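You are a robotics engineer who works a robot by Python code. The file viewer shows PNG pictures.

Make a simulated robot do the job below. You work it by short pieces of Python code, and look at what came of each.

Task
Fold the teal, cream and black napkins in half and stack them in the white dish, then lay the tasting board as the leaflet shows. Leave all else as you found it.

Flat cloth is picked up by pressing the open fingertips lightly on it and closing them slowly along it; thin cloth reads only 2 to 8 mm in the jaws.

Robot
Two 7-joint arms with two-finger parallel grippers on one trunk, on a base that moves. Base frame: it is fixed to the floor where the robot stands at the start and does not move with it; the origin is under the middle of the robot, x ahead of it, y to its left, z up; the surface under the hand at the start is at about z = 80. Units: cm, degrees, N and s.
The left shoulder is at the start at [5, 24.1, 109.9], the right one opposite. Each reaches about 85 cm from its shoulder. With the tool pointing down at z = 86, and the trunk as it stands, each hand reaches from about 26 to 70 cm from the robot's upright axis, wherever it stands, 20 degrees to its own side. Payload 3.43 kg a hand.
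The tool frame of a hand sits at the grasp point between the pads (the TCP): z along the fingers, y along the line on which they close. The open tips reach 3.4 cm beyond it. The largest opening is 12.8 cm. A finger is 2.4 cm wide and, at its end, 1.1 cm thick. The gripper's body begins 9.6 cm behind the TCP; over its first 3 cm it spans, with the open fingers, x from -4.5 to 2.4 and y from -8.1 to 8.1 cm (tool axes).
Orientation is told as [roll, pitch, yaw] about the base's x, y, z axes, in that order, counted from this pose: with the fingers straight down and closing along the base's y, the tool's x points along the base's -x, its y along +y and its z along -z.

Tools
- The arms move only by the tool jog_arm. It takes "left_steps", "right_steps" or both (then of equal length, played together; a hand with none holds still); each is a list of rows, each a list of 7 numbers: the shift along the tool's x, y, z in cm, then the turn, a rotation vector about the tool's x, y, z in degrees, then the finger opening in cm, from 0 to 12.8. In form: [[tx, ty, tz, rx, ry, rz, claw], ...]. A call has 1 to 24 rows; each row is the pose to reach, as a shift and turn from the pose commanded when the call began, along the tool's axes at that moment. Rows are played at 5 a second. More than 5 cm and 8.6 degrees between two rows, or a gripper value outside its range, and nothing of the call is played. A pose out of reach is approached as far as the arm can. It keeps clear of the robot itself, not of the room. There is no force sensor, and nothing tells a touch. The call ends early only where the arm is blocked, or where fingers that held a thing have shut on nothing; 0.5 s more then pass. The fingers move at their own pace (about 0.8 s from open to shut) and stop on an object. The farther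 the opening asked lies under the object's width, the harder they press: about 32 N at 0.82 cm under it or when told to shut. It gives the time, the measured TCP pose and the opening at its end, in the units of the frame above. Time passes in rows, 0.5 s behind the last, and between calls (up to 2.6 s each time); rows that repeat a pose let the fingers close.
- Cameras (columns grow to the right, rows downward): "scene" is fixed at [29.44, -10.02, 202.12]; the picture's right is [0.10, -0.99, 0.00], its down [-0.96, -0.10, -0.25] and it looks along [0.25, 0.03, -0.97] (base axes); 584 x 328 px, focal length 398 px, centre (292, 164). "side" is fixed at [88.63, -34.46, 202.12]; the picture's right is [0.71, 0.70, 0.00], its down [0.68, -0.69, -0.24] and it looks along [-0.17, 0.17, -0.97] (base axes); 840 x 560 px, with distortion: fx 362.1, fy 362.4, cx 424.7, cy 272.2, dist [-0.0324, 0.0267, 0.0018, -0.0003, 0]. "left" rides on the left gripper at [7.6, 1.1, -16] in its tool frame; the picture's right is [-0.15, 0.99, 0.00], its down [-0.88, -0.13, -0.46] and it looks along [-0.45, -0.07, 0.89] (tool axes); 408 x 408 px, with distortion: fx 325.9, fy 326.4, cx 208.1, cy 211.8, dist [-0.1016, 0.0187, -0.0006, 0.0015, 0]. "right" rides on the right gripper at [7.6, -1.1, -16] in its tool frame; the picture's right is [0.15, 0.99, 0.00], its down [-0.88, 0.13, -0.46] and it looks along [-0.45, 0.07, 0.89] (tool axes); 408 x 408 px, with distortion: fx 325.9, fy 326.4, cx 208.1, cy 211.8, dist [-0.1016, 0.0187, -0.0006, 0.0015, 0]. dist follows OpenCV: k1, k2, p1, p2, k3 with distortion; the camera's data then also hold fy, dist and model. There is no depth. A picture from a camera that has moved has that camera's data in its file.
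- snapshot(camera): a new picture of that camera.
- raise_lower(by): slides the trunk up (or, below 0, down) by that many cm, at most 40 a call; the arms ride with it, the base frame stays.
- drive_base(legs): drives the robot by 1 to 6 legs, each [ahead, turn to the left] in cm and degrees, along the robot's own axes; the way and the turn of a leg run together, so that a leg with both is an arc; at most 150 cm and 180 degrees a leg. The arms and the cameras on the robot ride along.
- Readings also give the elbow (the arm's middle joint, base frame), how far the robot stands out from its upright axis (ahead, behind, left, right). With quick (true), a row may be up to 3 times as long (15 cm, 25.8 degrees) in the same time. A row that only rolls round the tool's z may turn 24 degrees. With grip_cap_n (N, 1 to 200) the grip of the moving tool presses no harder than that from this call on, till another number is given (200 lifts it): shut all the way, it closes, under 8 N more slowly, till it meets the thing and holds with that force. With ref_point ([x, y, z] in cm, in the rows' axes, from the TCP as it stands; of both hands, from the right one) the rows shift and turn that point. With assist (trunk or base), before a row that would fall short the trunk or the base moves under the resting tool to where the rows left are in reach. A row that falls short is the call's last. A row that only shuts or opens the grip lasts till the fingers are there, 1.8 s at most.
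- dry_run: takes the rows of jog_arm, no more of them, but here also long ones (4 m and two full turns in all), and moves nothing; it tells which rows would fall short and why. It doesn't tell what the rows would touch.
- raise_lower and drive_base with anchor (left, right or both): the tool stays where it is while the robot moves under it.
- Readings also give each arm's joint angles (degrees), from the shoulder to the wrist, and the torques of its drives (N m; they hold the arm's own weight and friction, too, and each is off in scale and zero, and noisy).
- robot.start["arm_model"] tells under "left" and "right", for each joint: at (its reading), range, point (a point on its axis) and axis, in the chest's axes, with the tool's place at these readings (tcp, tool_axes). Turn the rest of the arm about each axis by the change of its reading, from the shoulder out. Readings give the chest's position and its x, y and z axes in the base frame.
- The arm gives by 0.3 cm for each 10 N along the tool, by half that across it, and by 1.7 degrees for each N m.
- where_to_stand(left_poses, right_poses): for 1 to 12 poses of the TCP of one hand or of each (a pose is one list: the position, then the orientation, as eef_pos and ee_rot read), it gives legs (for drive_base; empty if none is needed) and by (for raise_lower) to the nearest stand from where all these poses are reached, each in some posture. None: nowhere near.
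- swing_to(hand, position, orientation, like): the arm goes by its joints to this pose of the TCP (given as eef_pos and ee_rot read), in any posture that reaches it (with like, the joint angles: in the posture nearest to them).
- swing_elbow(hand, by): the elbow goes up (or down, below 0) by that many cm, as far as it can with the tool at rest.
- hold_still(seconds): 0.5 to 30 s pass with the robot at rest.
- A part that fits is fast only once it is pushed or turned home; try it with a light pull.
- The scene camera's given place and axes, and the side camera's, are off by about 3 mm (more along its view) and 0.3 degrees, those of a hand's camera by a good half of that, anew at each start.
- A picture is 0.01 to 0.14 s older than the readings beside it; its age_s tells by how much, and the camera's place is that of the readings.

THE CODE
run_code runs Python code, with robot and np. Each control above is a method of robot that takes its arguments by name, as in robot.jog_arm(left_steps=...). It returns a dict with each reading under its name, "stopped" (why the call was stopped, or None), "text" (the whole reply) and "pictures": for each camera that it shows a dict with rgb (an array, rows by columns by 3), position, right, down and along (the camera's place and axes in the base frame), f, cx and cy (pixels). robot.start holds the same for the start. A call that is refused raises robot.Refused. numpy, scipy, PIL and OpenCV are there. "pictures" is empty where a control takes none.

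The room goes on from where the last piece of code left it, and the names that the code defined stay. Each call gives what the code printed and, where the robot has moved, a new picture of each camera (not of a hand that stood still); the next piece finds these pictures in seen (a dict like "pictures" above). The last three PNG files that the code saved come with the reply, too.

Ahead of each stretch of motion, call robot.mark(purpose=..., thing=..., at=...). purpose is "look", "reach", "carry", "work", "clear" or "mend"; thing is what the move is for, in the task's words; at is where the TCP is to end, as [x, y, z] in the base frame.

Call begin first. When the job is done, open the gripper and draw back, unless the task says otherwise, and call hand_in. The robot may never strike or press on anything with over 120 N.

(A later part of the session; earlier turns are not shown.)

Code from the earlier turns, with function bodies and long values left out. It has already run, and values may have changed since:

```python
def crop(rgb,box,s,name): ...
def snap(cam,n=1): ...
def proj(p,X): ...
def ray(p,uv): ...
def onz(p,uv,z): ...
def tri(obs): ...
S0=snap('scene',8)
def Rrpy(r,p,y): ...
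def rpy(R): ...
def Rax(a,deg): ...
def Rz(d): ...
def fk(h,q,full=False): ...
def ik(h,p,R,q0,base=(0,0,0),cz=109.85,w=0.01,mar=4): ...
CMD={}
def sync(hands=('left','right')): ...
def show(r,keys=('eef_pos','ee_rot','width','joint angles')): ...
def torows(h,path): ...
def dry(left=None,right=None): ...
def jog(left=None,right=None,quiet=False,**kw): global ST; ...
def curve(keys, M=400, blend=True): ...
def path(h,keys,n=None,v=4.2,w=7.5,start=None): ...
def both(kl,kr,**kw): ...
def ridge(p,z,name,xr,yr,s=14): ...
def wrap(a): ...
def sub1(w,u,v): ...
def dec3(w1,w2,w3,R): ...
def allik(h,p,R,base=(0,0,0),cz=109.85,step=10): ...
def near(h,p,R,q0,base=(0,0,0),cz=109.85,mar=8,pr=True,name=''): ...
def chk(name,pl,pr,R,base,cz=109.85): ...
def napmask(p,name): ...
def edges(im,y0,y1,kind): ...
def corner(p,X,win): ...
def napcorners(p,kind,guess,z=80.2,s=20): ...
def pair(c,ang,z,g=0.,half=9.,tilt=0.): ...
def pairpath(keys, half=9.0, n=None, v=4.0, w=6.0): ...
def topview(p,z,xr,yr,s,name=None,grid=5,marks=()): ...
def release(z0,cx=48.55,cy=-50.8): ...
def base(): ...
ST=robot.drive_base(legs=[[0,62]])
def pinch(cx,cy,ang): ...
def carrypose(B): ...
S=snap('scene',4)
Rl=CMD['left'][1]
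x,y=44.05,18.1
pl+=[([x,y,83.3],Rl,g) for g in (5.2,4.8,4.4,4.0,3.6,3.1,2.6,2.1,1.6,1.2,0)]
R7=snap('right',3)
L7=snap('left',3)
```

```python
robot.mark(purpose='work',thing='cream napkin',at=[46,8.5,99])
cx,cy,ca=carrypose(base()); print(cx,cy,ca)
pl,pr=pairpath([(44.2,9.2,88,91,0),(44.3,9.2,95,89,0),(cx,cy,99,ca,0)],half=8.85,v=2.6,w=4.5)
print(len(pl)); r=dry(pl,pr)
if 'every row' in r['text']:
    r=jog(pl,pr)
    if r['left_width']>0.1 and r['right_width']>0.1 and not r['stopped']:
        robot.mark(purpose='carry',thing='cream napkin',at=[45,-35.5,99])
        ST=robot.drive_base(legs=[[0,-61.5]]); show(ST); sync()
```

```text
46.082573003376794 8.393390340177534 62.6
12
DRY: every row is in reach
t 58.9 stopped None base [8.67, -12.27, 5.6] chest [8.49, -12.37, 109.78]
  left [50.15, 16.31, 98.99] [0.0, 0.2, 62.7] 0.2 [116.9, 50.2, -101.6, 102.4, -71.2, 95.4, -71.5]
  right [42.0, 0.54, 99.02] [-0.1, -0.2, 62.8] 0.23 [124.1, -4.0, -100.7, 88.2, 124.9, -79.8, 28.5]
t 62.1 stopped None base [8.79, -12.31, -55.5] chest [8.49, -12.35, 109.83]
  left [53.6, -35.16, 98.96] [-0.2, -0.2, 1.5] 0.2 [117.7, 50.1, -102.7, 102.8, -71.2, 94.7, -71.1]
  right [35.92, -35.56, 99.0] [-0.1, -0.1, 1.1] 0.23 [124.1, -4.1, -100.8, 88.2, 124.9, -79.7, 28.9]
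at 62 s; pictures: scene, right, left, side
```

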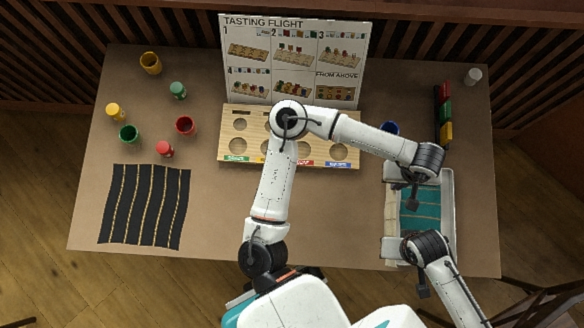

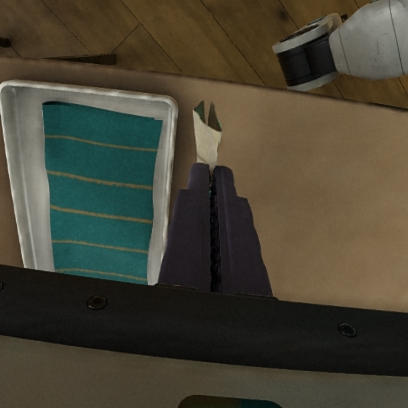

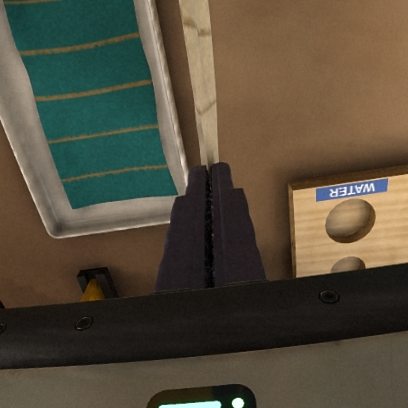

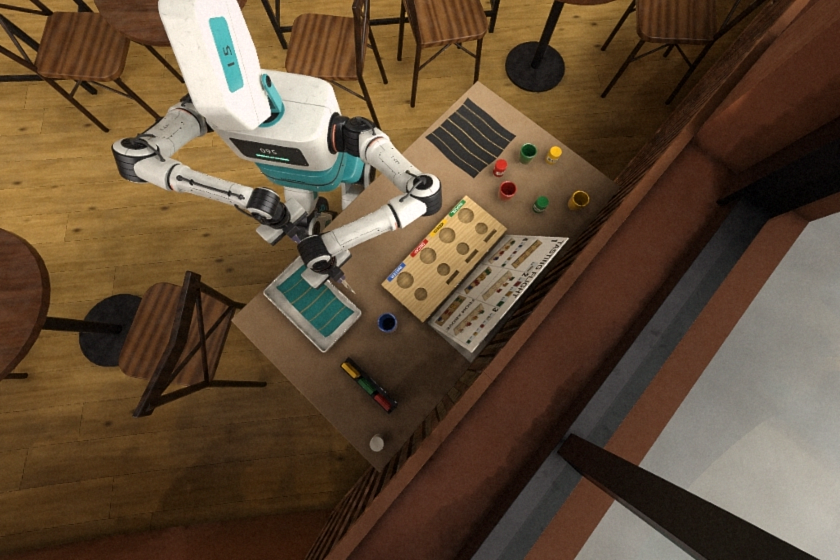

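```python
robot.mark(purpose='carry',thing='cream napkin',at=[48.5,-50.9,86.1])
CMD['left'][1]=Rrpy(0,0,1.3)
pl,pr=pairpath([(48.0,-36.5,95.0,2,0),(48.2,-40,92.3,2,0),(48.3,-44.5,89.5,2,0),(48.4,-48,87.5,2,0),(48.5,-50.9,86.1,2,0)],half=8.85,v=1.4)
print(len(pl)); r=dry(pl,pr)
if 'every row' in r['text']: r=jog(pl,pr)
R8=snap('right',2); L8=snap('left',2)
a=topview(R8,81.2,(30,66),(-60,-35),24,'a.png'); b=topview(L8,81.2,(30,66),(-60,-35),24,'b.png'); 
```

```text
18
DRY: every row is in reach
t 66.3 stopped None base [8.79, -12.31, -55.5] chest [8.48, -12.37, 109.89]
  left [57.43, -50.69, 86.16] [-0.3, 0.0, 2.2] 0.2 [98.0, 24.0, -106.2, 62.0, -77.4, 81.9, -85.9]
  right [39.65, -51.23, 86.08] [0.0, -0.1, 2.1] 0.23 [105.1, -1.8, -114.0, 68.4, 113.9, -73.9, 5.7]
at 66 s; pictures: scene, right, left, side, a.png, b.png
```

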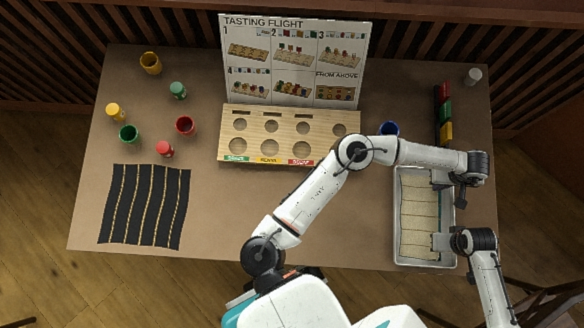

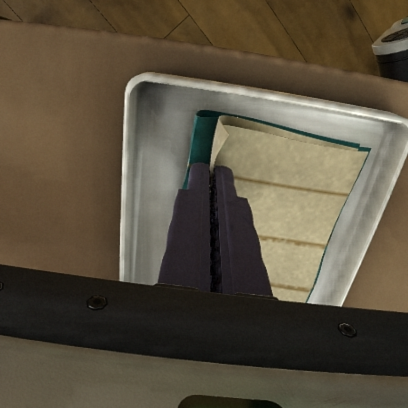

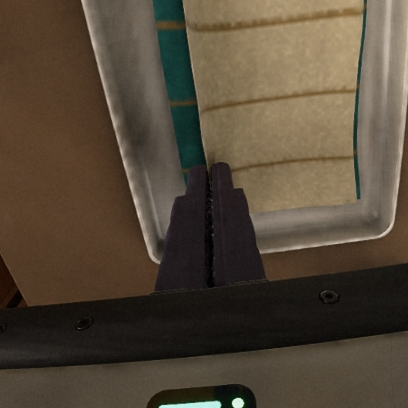

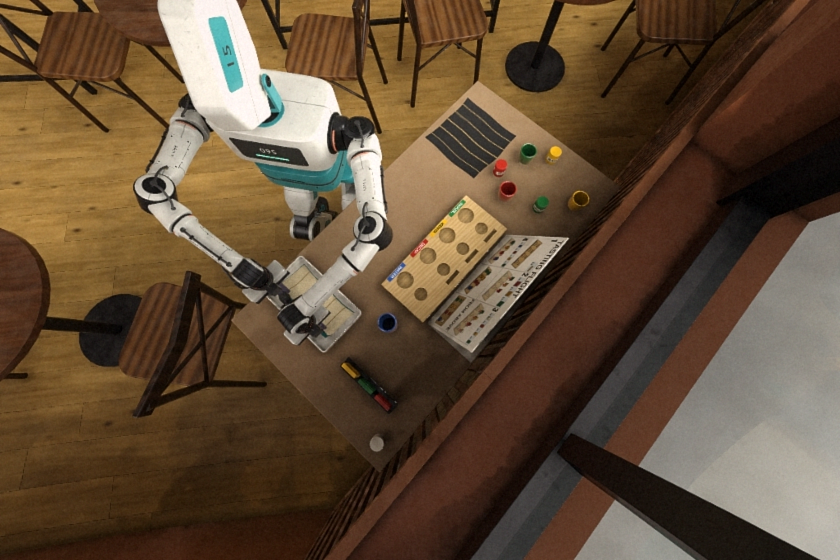

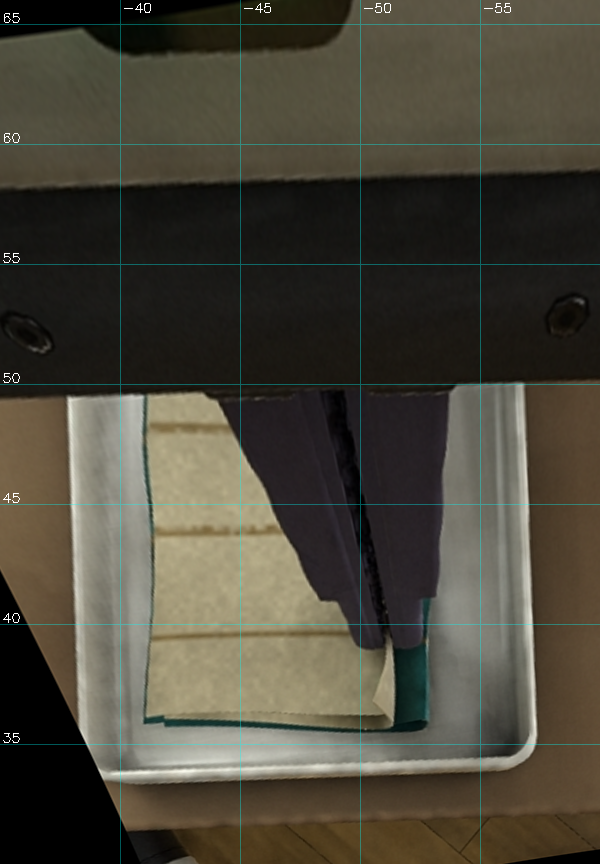

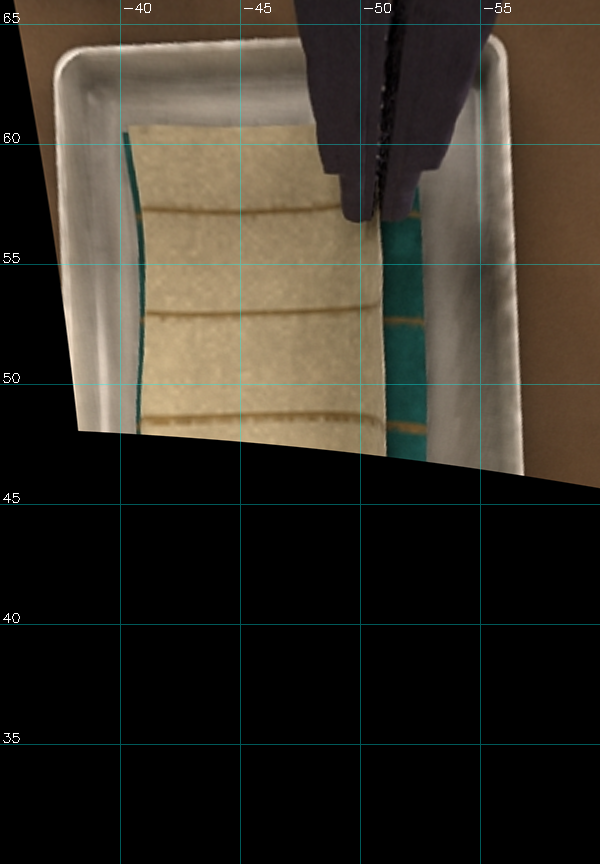

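```python
robot.mark(purpose='clear',thing='cream napkin',at=[45,-38,97])
r=release(86.1,48.5,-50.9)
R9=snap('right',2); L9=snap('left',2)
a=topview(R9,81.3,(30,66),(-60,-35),24,'a.png'); b=topview(L9,81.3,(30,66),(-60,-35),24,'b.png'); 
B=base()
for back,turn in ((13,86),(13,90),(15,88)):
    p=np.array([B[0],B[1],0])-back*(Rz(B[2])@[1,0,0]); Bn=(p[0],p[1],B[2]+turn); print(np.round(Bn,1))
    c=(CMD['left'][0]+CMD['right'][0])/2; print((p+Rz(turn)@(c-np.array([B[0],B[1],0]))).round(1))
    for z in (83.4,96):
        a,b=pair((43.15,37.3),91,z); chk('black',a[0],b[0],a[1],Bn)
```

```text
t 69.2 stopped None base [8.79, -12.31, -55.5] chest [8.48, -12.36, 109.87]
  left [53.93, -37.68, 97.01] [-0.2, -0.2, 2.2] 4.99 [114.4, 46.5, -103.2, 98.8, -73.2, 92.1, -71.3]
  right [36.04, -38.31, 96.97] [-0.1, 0.0, 2.1] 4.91 [122.0, -2.4, -104.3, 88.0, 123.3, -77.8, 24.7]
[ 1.1 -1.6 30.5]
[29.2 33.  97. ]
black left d=55.6 [  94   23 -106   56  -79   81  -87] mg 34 elbow [ 13.  45. 112.]
black right d=54.7 [  93   -2 -102   61   99  -81    1] mg 21 elbow [ 43.  -1. 111.]
black left d=56.4 [ 105   21 -102   53  -75   94  -89] mg 21 elbow [ 13.  44. 117.]
black right d=55.4 [106  -3 -98  57 108 -92  -1] mg 20 elbow [ 41.  -2. 118.]
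[ 1.1 -1.6 34.5]
[26.8 34.9 97. ]
black left d=57.3 [  93   15 -105   48  -78   82  -91] mg 33 elbow [ 13.  43. 111.]
black right d=53.0 [  94    4 -102   67   98  -81    5] mg 27 elbow [ 45.  -1. 111.]
black left d=58.1 [ 104   13 -101   44  -75   94  -93] mg 21 elbow [ 13.  42. 117.]
black right d=53.8 [ 109    3 -101   64  111  -89    2] mg 26 elbow [ 43.  -2. 119.]
[-0.   0.  32.5]
[26.9 35.6 97. ]
black left d=56.8 [  94   16 -105   51  -78   81  -88] mg 34 elbow [ 13.  45. 111.]
black right d=52.9 [  94    5 -102   67   98  -81    3] mg 28 elbow [ 44.  -1. 111.]
black left d=57.6 [ 104   14 -101   47  -75   94  -90] mg 21 elbow [ 13.  44. 117.]
black right d=53.8 [ 109    4 -101   64  111  -89    0] mg 26 elbow [ 42.  -2. 119.]
at 69 s; pictures: scene, right, left, side, a.png, b.png
```

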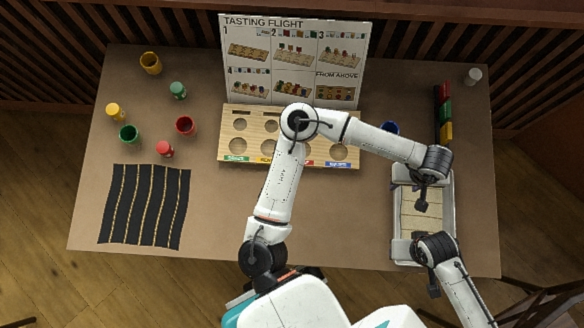

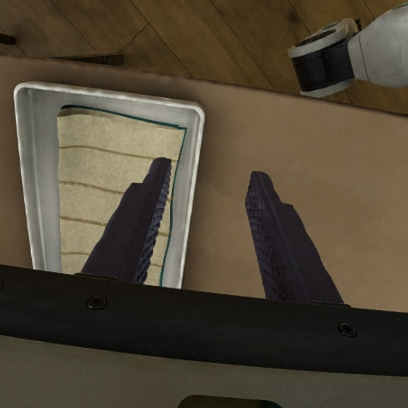

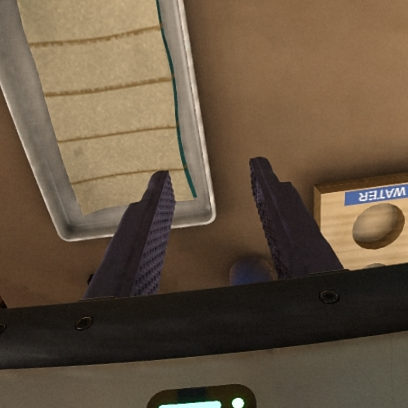

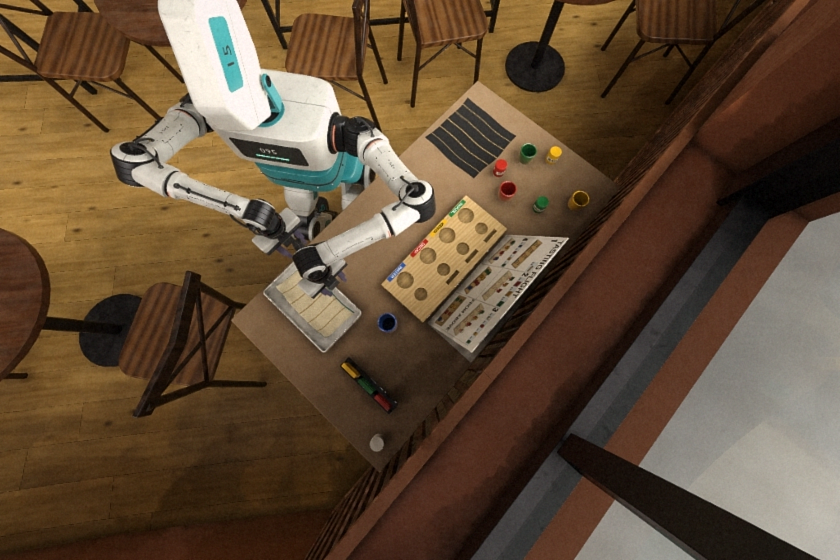

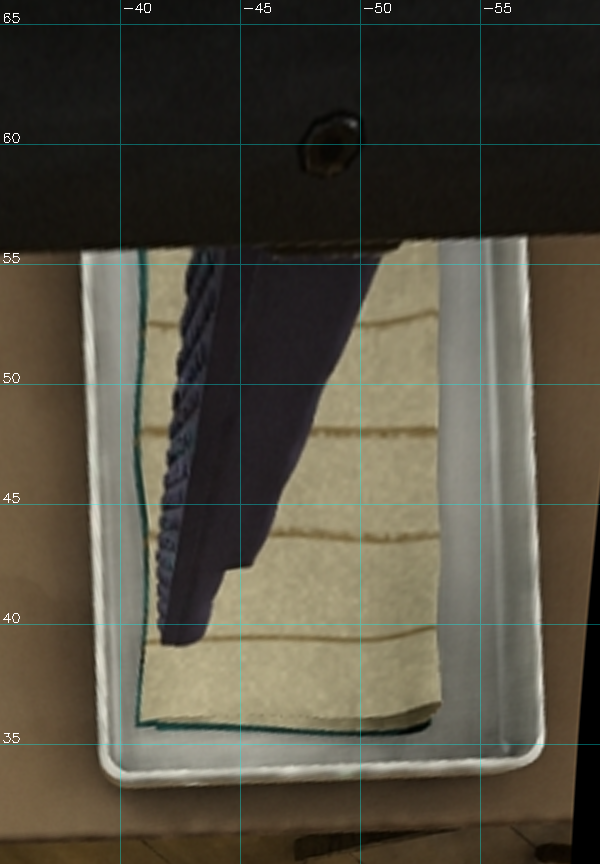

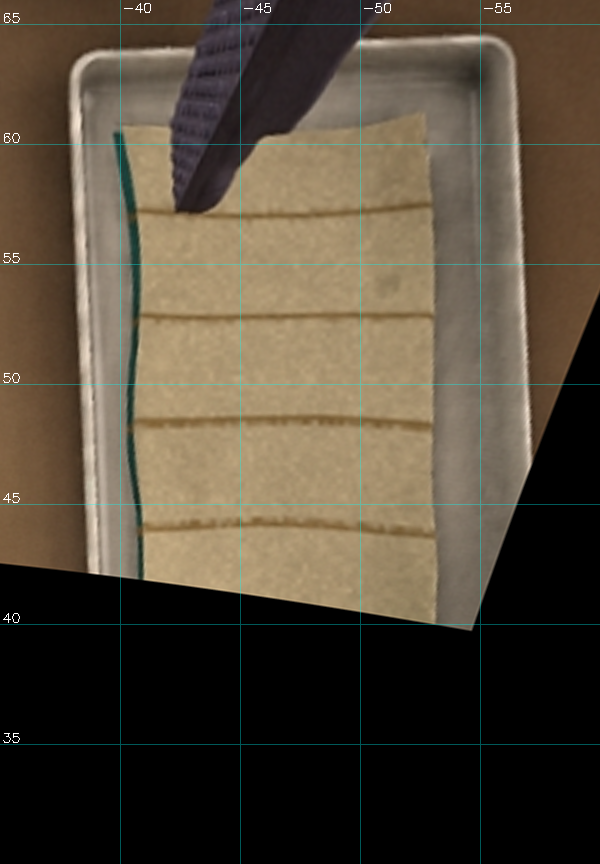

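```python
robot.mark(purpose='reach',thing='black napkin',at=[43.2,37.3,83.4])
ST=robot.drive_base(legs=[[-13,0],[0,86]]); show(ST); sync()
pl,pr=pairpath([(42.5,37.2,89.5,91,5.3),(43.2,37.3,87,91,5.3)],half=9,v=3.5,w=6)
print(len(pl)); r=dry(pl,pr)
if 'every row' in r['text']: r=jog(pl,pr)
R6=snap('right',3); L6=snap('left',3)
a=topview(R6,80.2,(26,62),(21,54),24,'a.png',marks=[CMD['right'][0][:2]]); b=topview(L6,80.2,(26,62),(21,54),24,'b.png',marks=[CMD['left'][0][:2]]); 
```

```text
t 74.2 stopped None base [1.01, -1.47, 28.8] chest [1.2, -1.67, 109.87]
  left [30.71, 41.17, 96.98] [-0.1, -0.2, 86.8] 4.99 [114.3, 46.4, -103.1, 98.7, -73.2, 92.1, -71.4]
  right [29.64, 23.39, 96.97] [0.0, 0.0, 86.7] 4.91 [121.9, -2.4, -104.2, 87.8, 123.2, -77.9, 24.7]
7
DRY: every row is in reach
t 76.1 stopped None base [1.01, -1.47, 28.8] chest [1.19, -1.66, 109.87]
  left [42.99, 46.32, 87.0] [-0.2, 0.1, 90.9] 5.3 [97.9, 26.4, -104.7, 60.2, -78.2, 83.8, -85.8]
  right [43.43, 28.33, 86.99] [0.1, 0.1, 90.8] 5.23 [103.8, -7.1, -113.3, 57.7, 115.6, -77.3, -2.9]
at 76 s; pictures: scene, right, left, side, a.png, b.png
```

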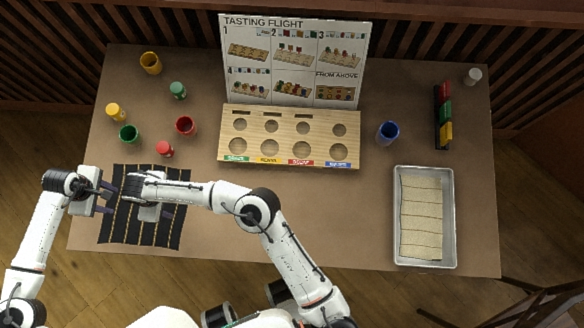

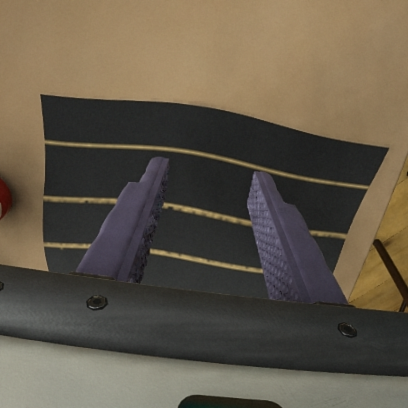

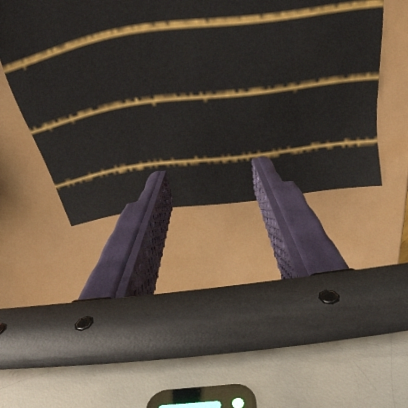

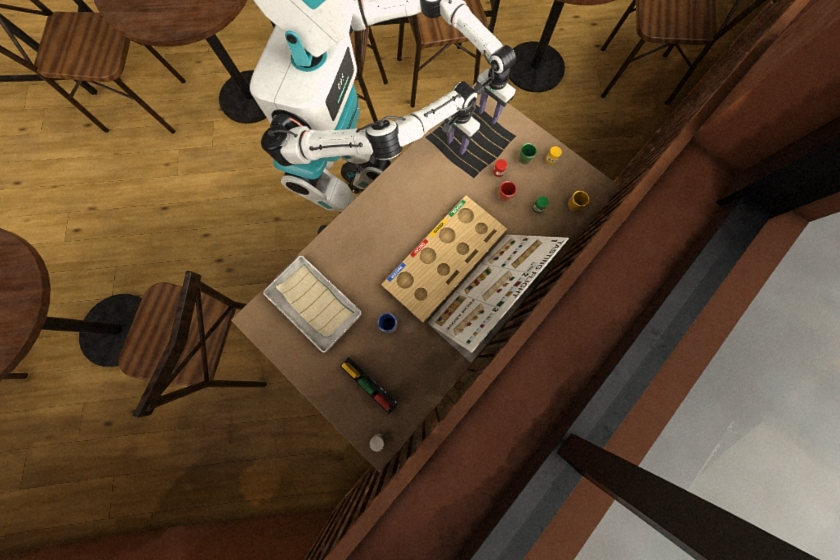

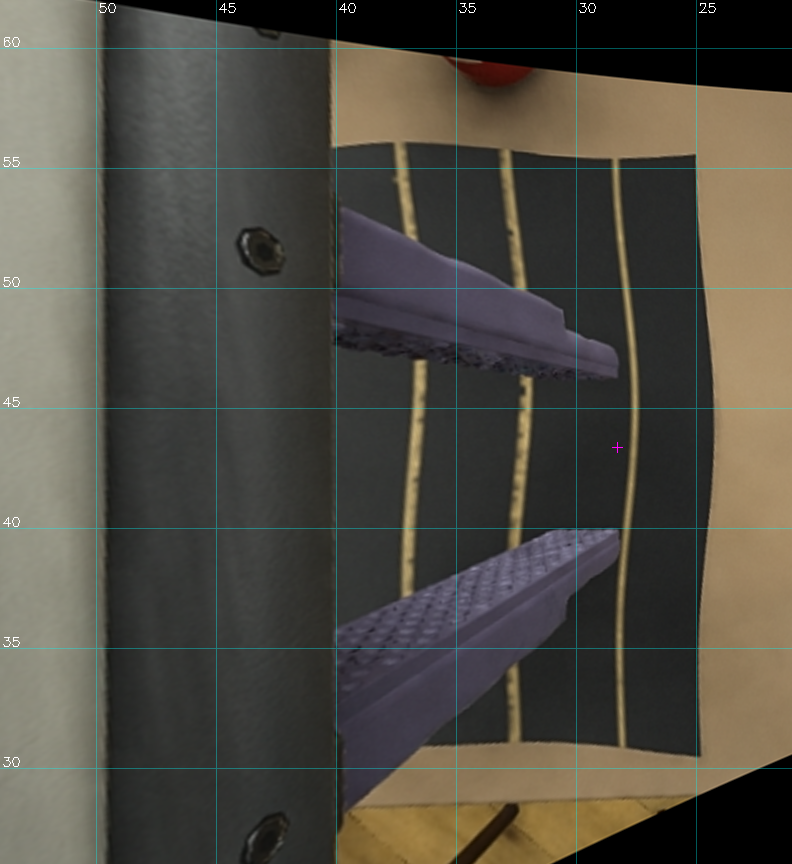

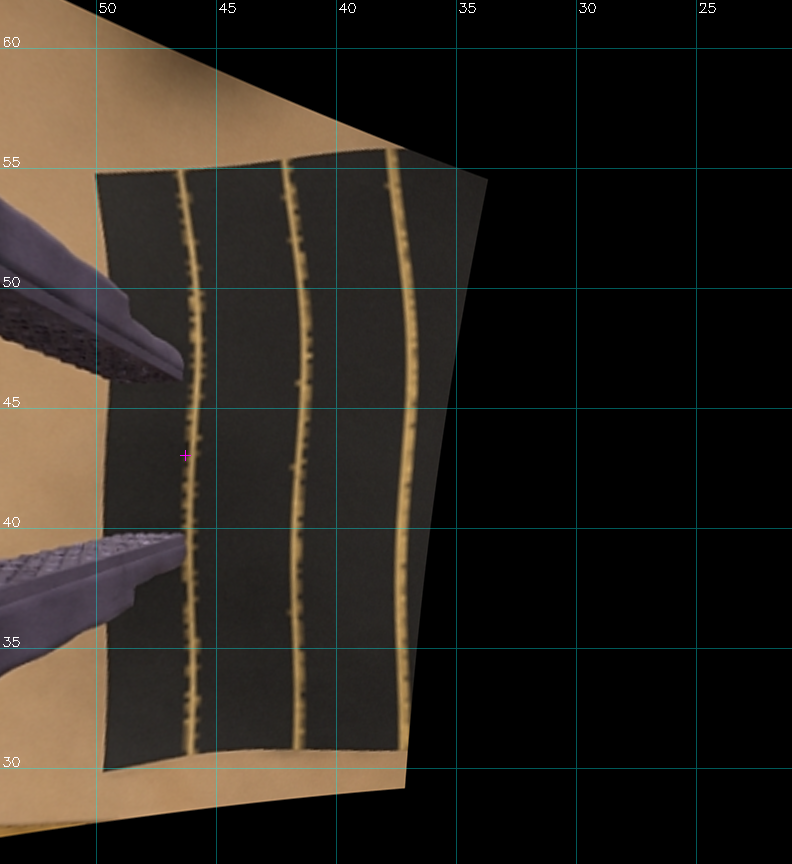

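```python
robot.mark(purpose='work',thing='black napkin',at=[42.8,46.2,83.3])
cx,cy,ang=42.95,37.2,91.2
pl,pr=pairpath([(cx,cy,84.2,ang,5.4)],half=9,v=1.6)
for z in (83.7,83.3,83.3,83.3):
    a,b=pair((cx,cy),ang,z,5.4); pl.append(a); pr.append(b)
for g in [5.05,4.7,4.35,4.0,3.6,3.1,2.6,2.1,1.6,1.2,0]:
    a,b=pair((cx,cy),ang,83.3,g); pl.append(a); pr.append(b)
r=jog(pl,pr)
R7=snap('right',2); L7=snap('left',2)
a=topview(R7,80.2,(26,62),(21,54),24,'a.png',marks=[CMD['right'][0][:2]]); b=topview(L7,80.2,(26,62),(21,54),24,'b.png',marks=[CMD['left'][0][:2]]); 
```

```text
t 86.7 stopped None base [1.01, -1.47, 28.8] chest [1.13, -1.71, 109.87]
  left [42.71, 46.16, 83.55] [-0.2, 0.1, 91.4] 0.12 [94.7, 26.8, -105.3, 61.1, -79.7, 80.4, -84.6]
  right [43.08, 28.23, 83.53] [0.1, -0.2, 91.4] 0.2 [100.1, -7.0, -114.1, 58.6, 112.7, -74.2, -2.2]
at 87 s; pictures: scene, right, left, side, a.png, b.png
```

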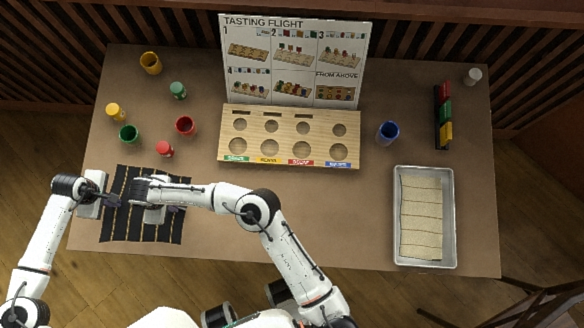

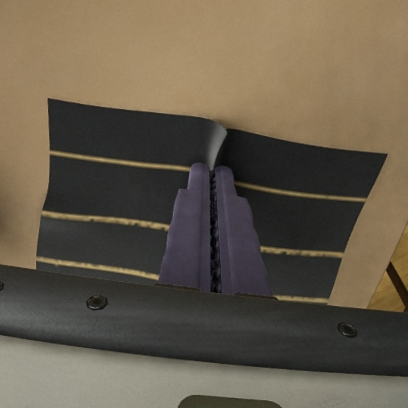

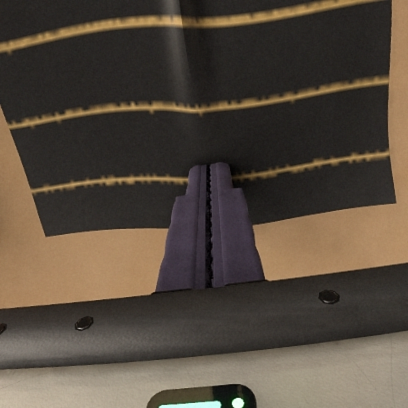

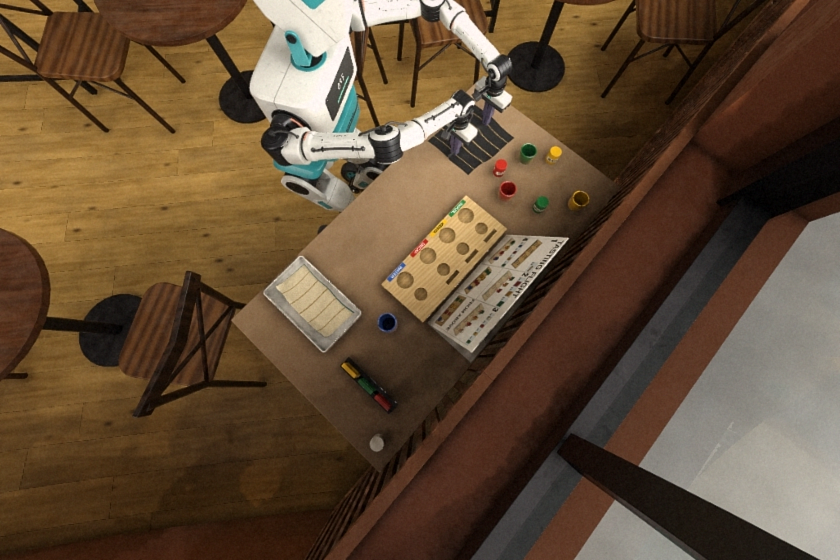

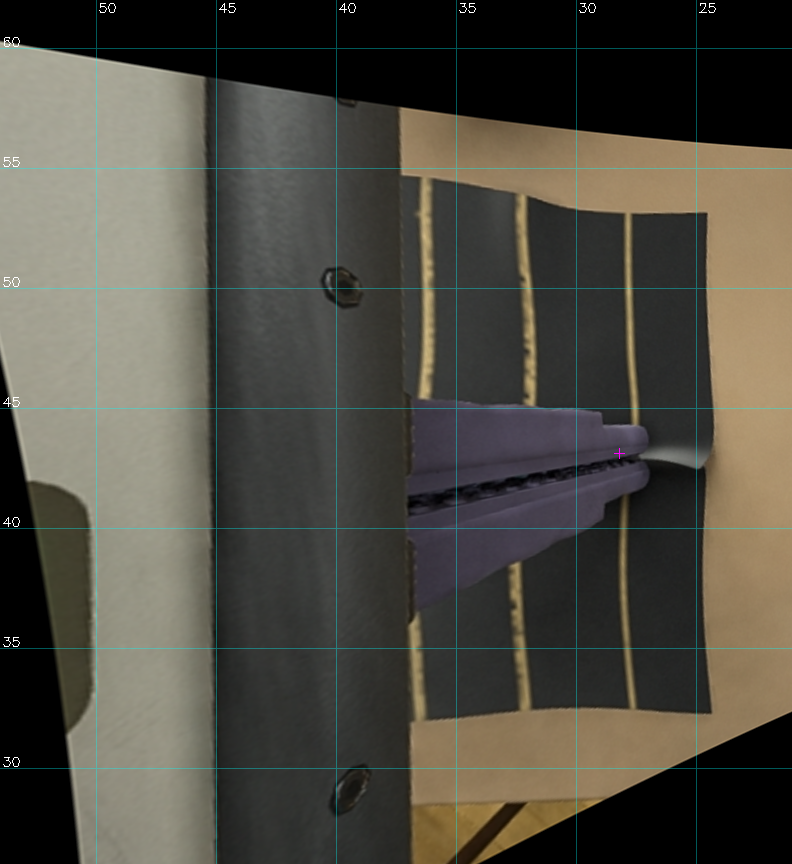

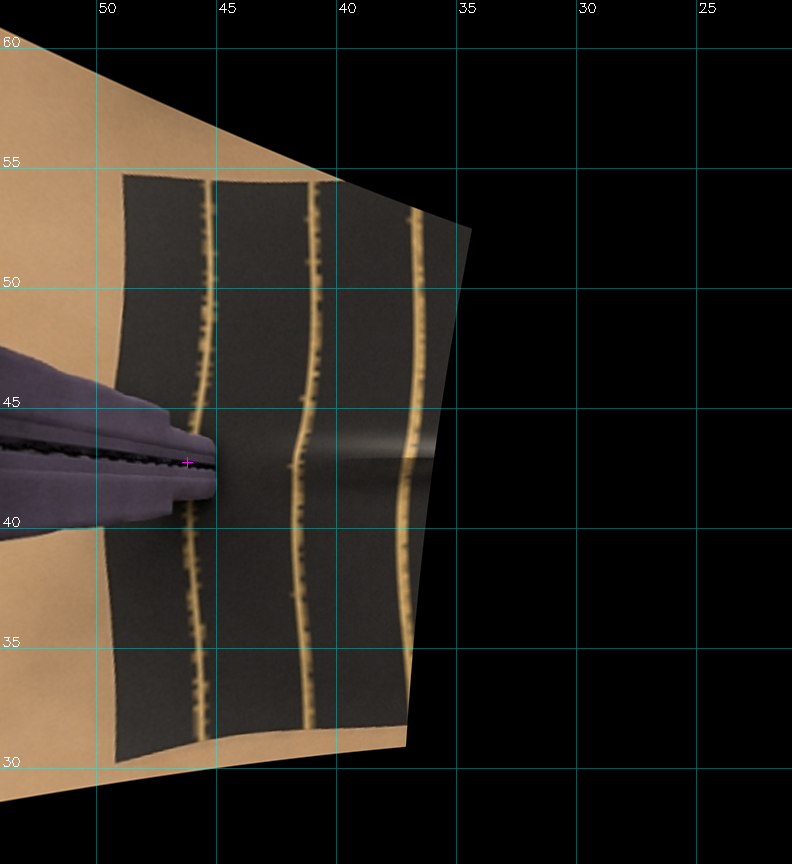

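```python
robot.mark(purpose='mend',thing='black napkin',at=[42.8,45.8,83.3])
Rl=CMD['left'][1]; x,y=42.75,45.9
p0=CMD['left'][0]
pl=[([p0[0],p0[1],83.8],Rl,1.5),([x,y,85.0],Rl,3.5),([x,y,85.3],Rl,5.6),([x,y,85.0],Rl,5.6),([x,y,84.3],Rl,5.6),([x,y,83.7],Rl,5.6),([x,y,83.3],Rl,5.6),([x,y,83.3],Rl,5.6)]
pl+=[([x,y,83.3],Rl,g) for g in (5.2,4.8,4.4,4.0,3.6,3.1,2.6,2.1,1.6,1.2,0)]
r=jog(left=pl)
R7=snap('right',2); L7=snap('left',2)
a=topview(R7,80.2,(26,62),(21,54),24,'a.png',marks=[CMD['right'][0][:2]]); b=topview(L7,80.2,(26,62),(21,54),24,'b.png',marks=[CMD['left'][0][:2]]); 
```

```text
t 96.6 stopped None base [1.01, -1.47, 28.8] chest [1.13, -1.7, 109.94]
  left [42.72, 45.86, 83.55] [-0.2, -0.2, 91.0] 0.23 [95.3, 26.5, -106.6, 61.7, -79.1, 79.7, -84.3]
  right [43.08, 28.23, 83.52] [0.1, -0.1, 91.4] 0.2 [100.0, -7.0, -114.2, 58.6, 112.6, -74.2, -2.2]
at 97 s; pictures: scene, left, side, a.png, b.png
```

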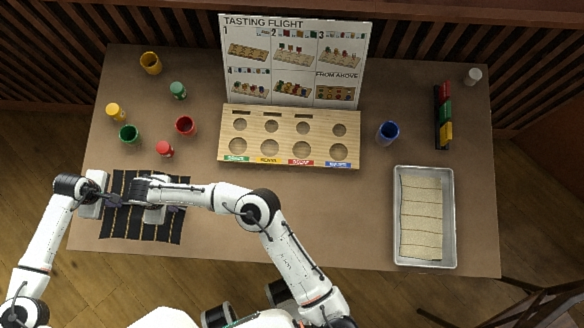

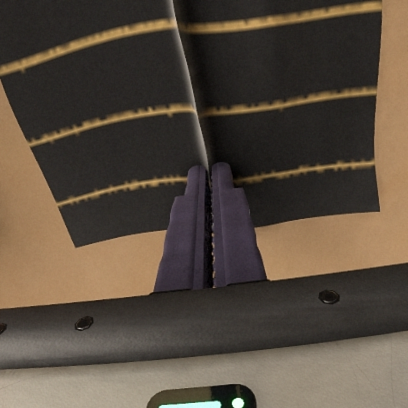

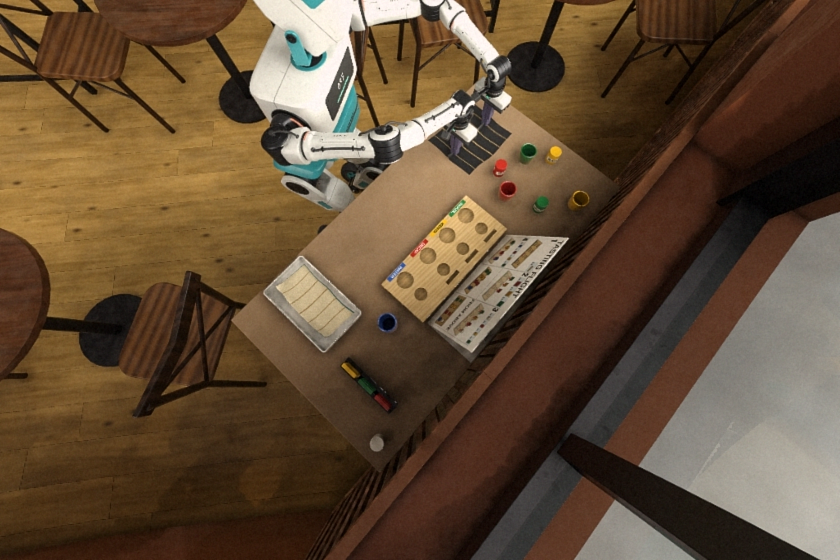

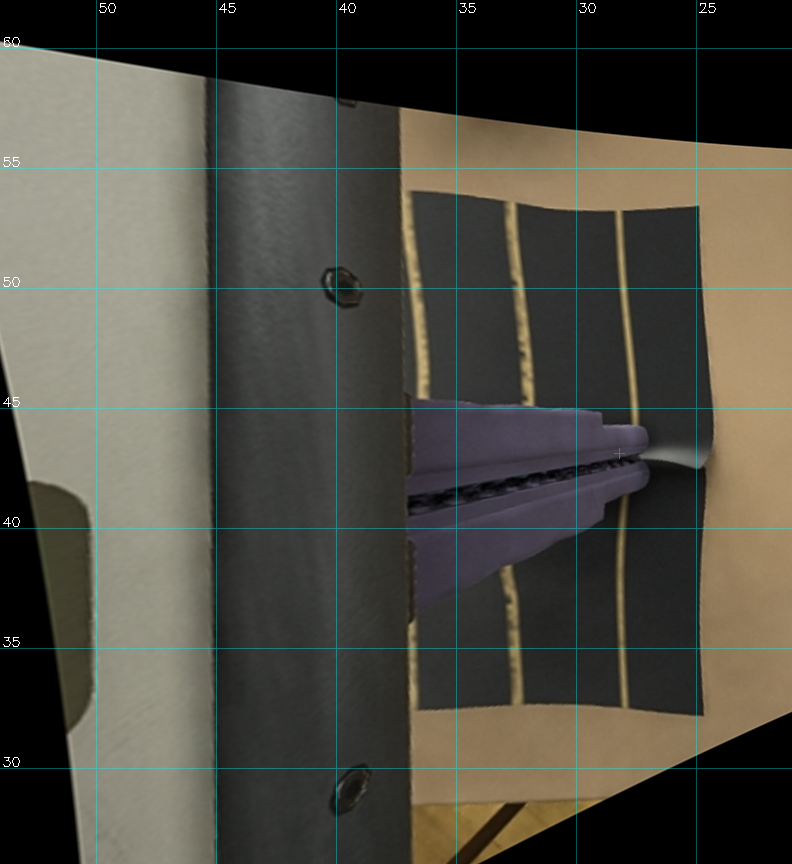

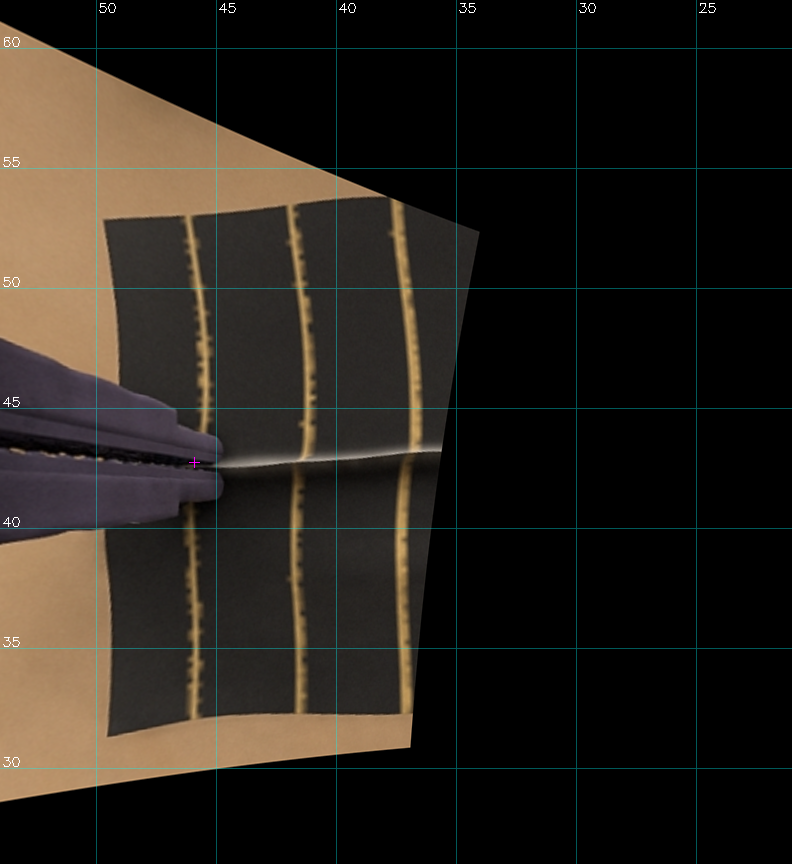

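```python
robot.mark(purpose='work',thing='black napkin',at=[28,32,99])
cx,cy,ca=carrypose(base()); print(cx,cy,ca)
pl,pr=pairpath([(42.9,37.05,88,91.2,0),(42,36.8,95,91,0),(cx+1.5,cy-1.5,99,ca,0)],half=8.78,v=2.7,w=4.5)
print(len(pl)); r=dry(pl,pr)
if 'every row' in r['text']:
    r=jog(pl,pr)
    if r['left_width']>0.1 and r['right_width']>0.1 and not r['stopped']:
        robot.mark(purpose='carry',thing='black napkin',at=[44,-36,99])
        ST=robot.drive_base(legs=[[0,-84],[13,0]]); show(ST); sync()
```

```text
27.554301402003446 32.22648368776343 85.8
12
DRY: every row is in reach
t 99.7 stopped None base [1.01, -1.47, 28.8] chest [1.2, -1.66, 109.86]
  left [29.64, 39.46, 98.97] [0.1, 0.0, 85.7] 0.2 [115.9, 46.4, -100.7, 101.1, -71.0, 94.8, -69.3]
  right [28.41, 21.93, 99.03] [0.2, -0.1, 86.0] 0.2 [124.5, -0.4, -101.9, 91.2, 125.1, -79.2, 27.4]
t 104.9 stopped None base [9.23, -12.49, -54.2] chest [8.84, -12.35, 109.86]
  left [53.0, -35.85, 98.98] [-0.3, 0.1, 2.4] 0.2 [115.8, 46.7, -100.6, 101.4, -71.2, 94.6, -69.3]
  right [35.45, -36.62, 98.96] [0.1, 0.1, 2.6] 0.2 [124.3, -0.6, -101.9, 91.0, 125.0, -79.4, 27.4]
at 105 s; pictures: scene, right, left, side
```

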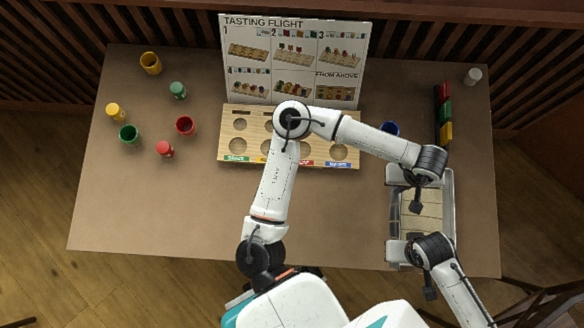

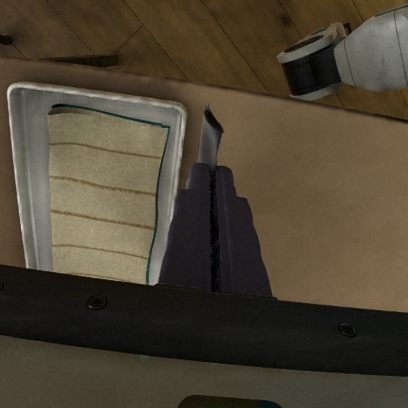

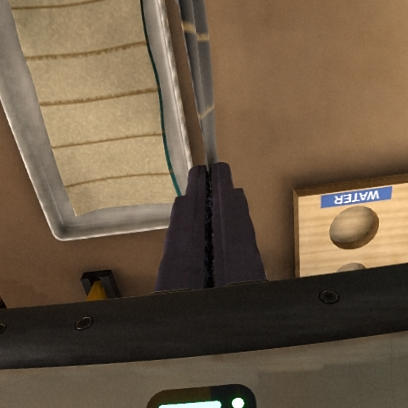

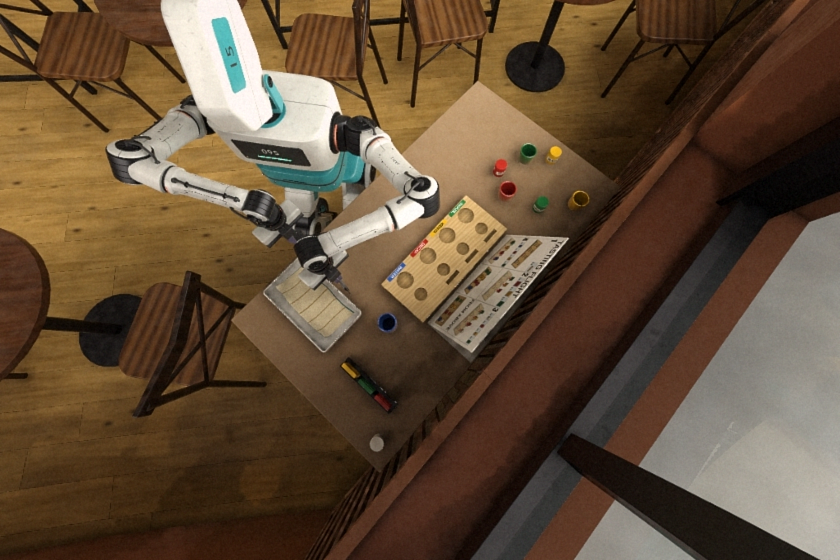

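```python
robot.mark(purpose='carry',thing='black napkin',at=[48.4,-50.9,86.7])
CMD['left'][1]=Rrpy(0,0,2.5)
pl,pr=pairpath([(47.9,-36.6,95.1,2,0),(48.1,-40,92.5,2,0),(48.2,-44.5,89.9,2,0),(48.3,-48,88.0,2,0),(48.4,-50.9,86.7,2,0)],half=8.78,v=1.4)
print(len(pl)); r=dry(pl,pr)
if 'every row' in r['text']: r=jog(pl,pr)
R8=snap('right',2); L8=snap('left',2)
a=topview(R8,81.5,(30,66),(-60,-35),24,'a.png'); b=topview(L8,81.5,(30,66),(-60,-35),24,'b.png'); 
```

```text
18
DRY: every row is in reach
t 109.2 stopped None base [9.26, -12.53, -54.2] chest [8.86, -12.36, 109.84]
  left [57.17, -50.67, 86.79] [-0.1, 0.2, 1.9] 0.2 [97.5, 21.6, -104.0, 60.6, -78.2, 83.6, -86.2]
  right [39.63, -51.25, 86.69] [0.2, -0.2, 2.2] 0.2 [106.8, 0.9, -114.7, 71.6, 114.7, -73.3, 6.7]
at 109 s; pictures: scene, right, left, side, a.png, b.png
```

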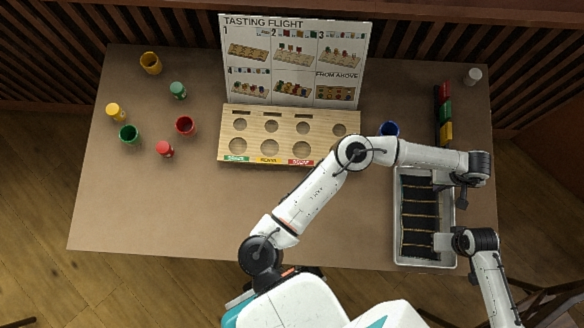

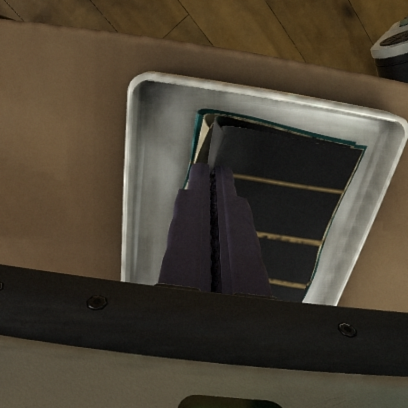

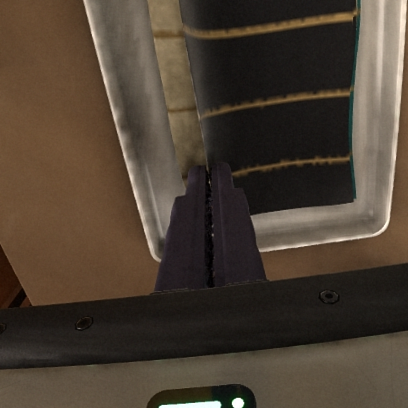

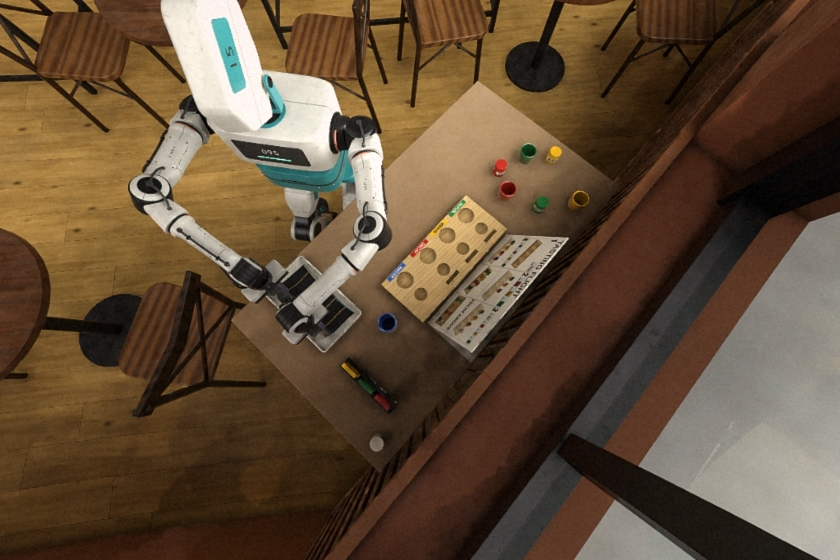

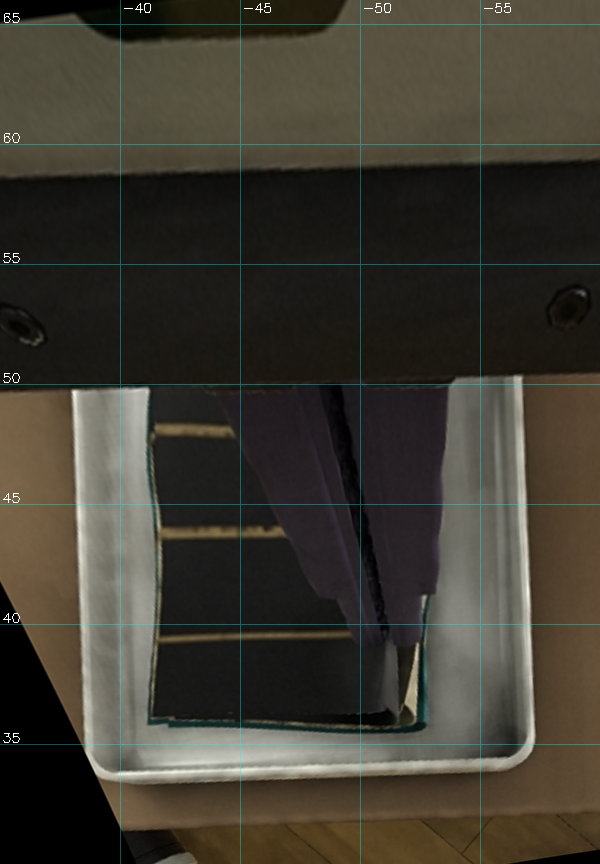

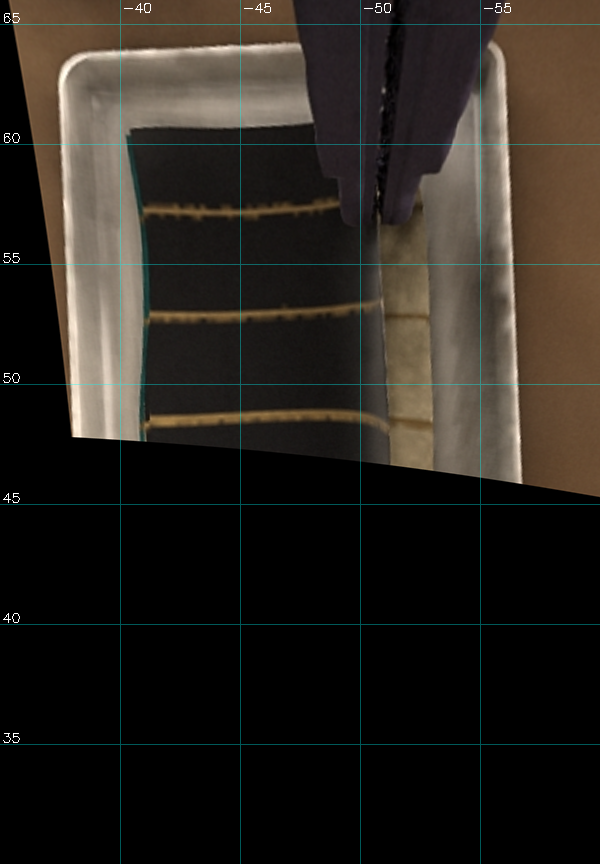

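```python
robot.mark(purpose='clear',thing='black napkin',at=[45,-38,97])
r=release(86.7,48.4,-50.9)
R9=snap('right',3); L9=snap('left',3)
a=topview(R9,81.6,(30,66),(-60,-35),24,'a.png'); b=topview(L9,81.6,(30,66),(-60,-35),24,'b.png'); 
crop(S0['rgb'],(420,55,500,160),10,'c.png')
```

```text
t 112.0 stopped None base [9.26, -12.53, -54.3] chest [8.85, -12.37, 109.78]
  left [53.94, -37.66, 97.03] [-0.3, 0.1, 2.0] 4.99 [112.9, 44.6, -101.2, 97.8, -73.4, 92.5, -71.5]
  right [36.08, -38.36, 97.06] [0.0, -0.2, 2.2] 4.99 [122.2, -0.1, -104.2, 90.2, 123.0, -77.7, 25.9]
at 112 s; pictures: scene, right, left, side, a.png, b.png, c.png
```

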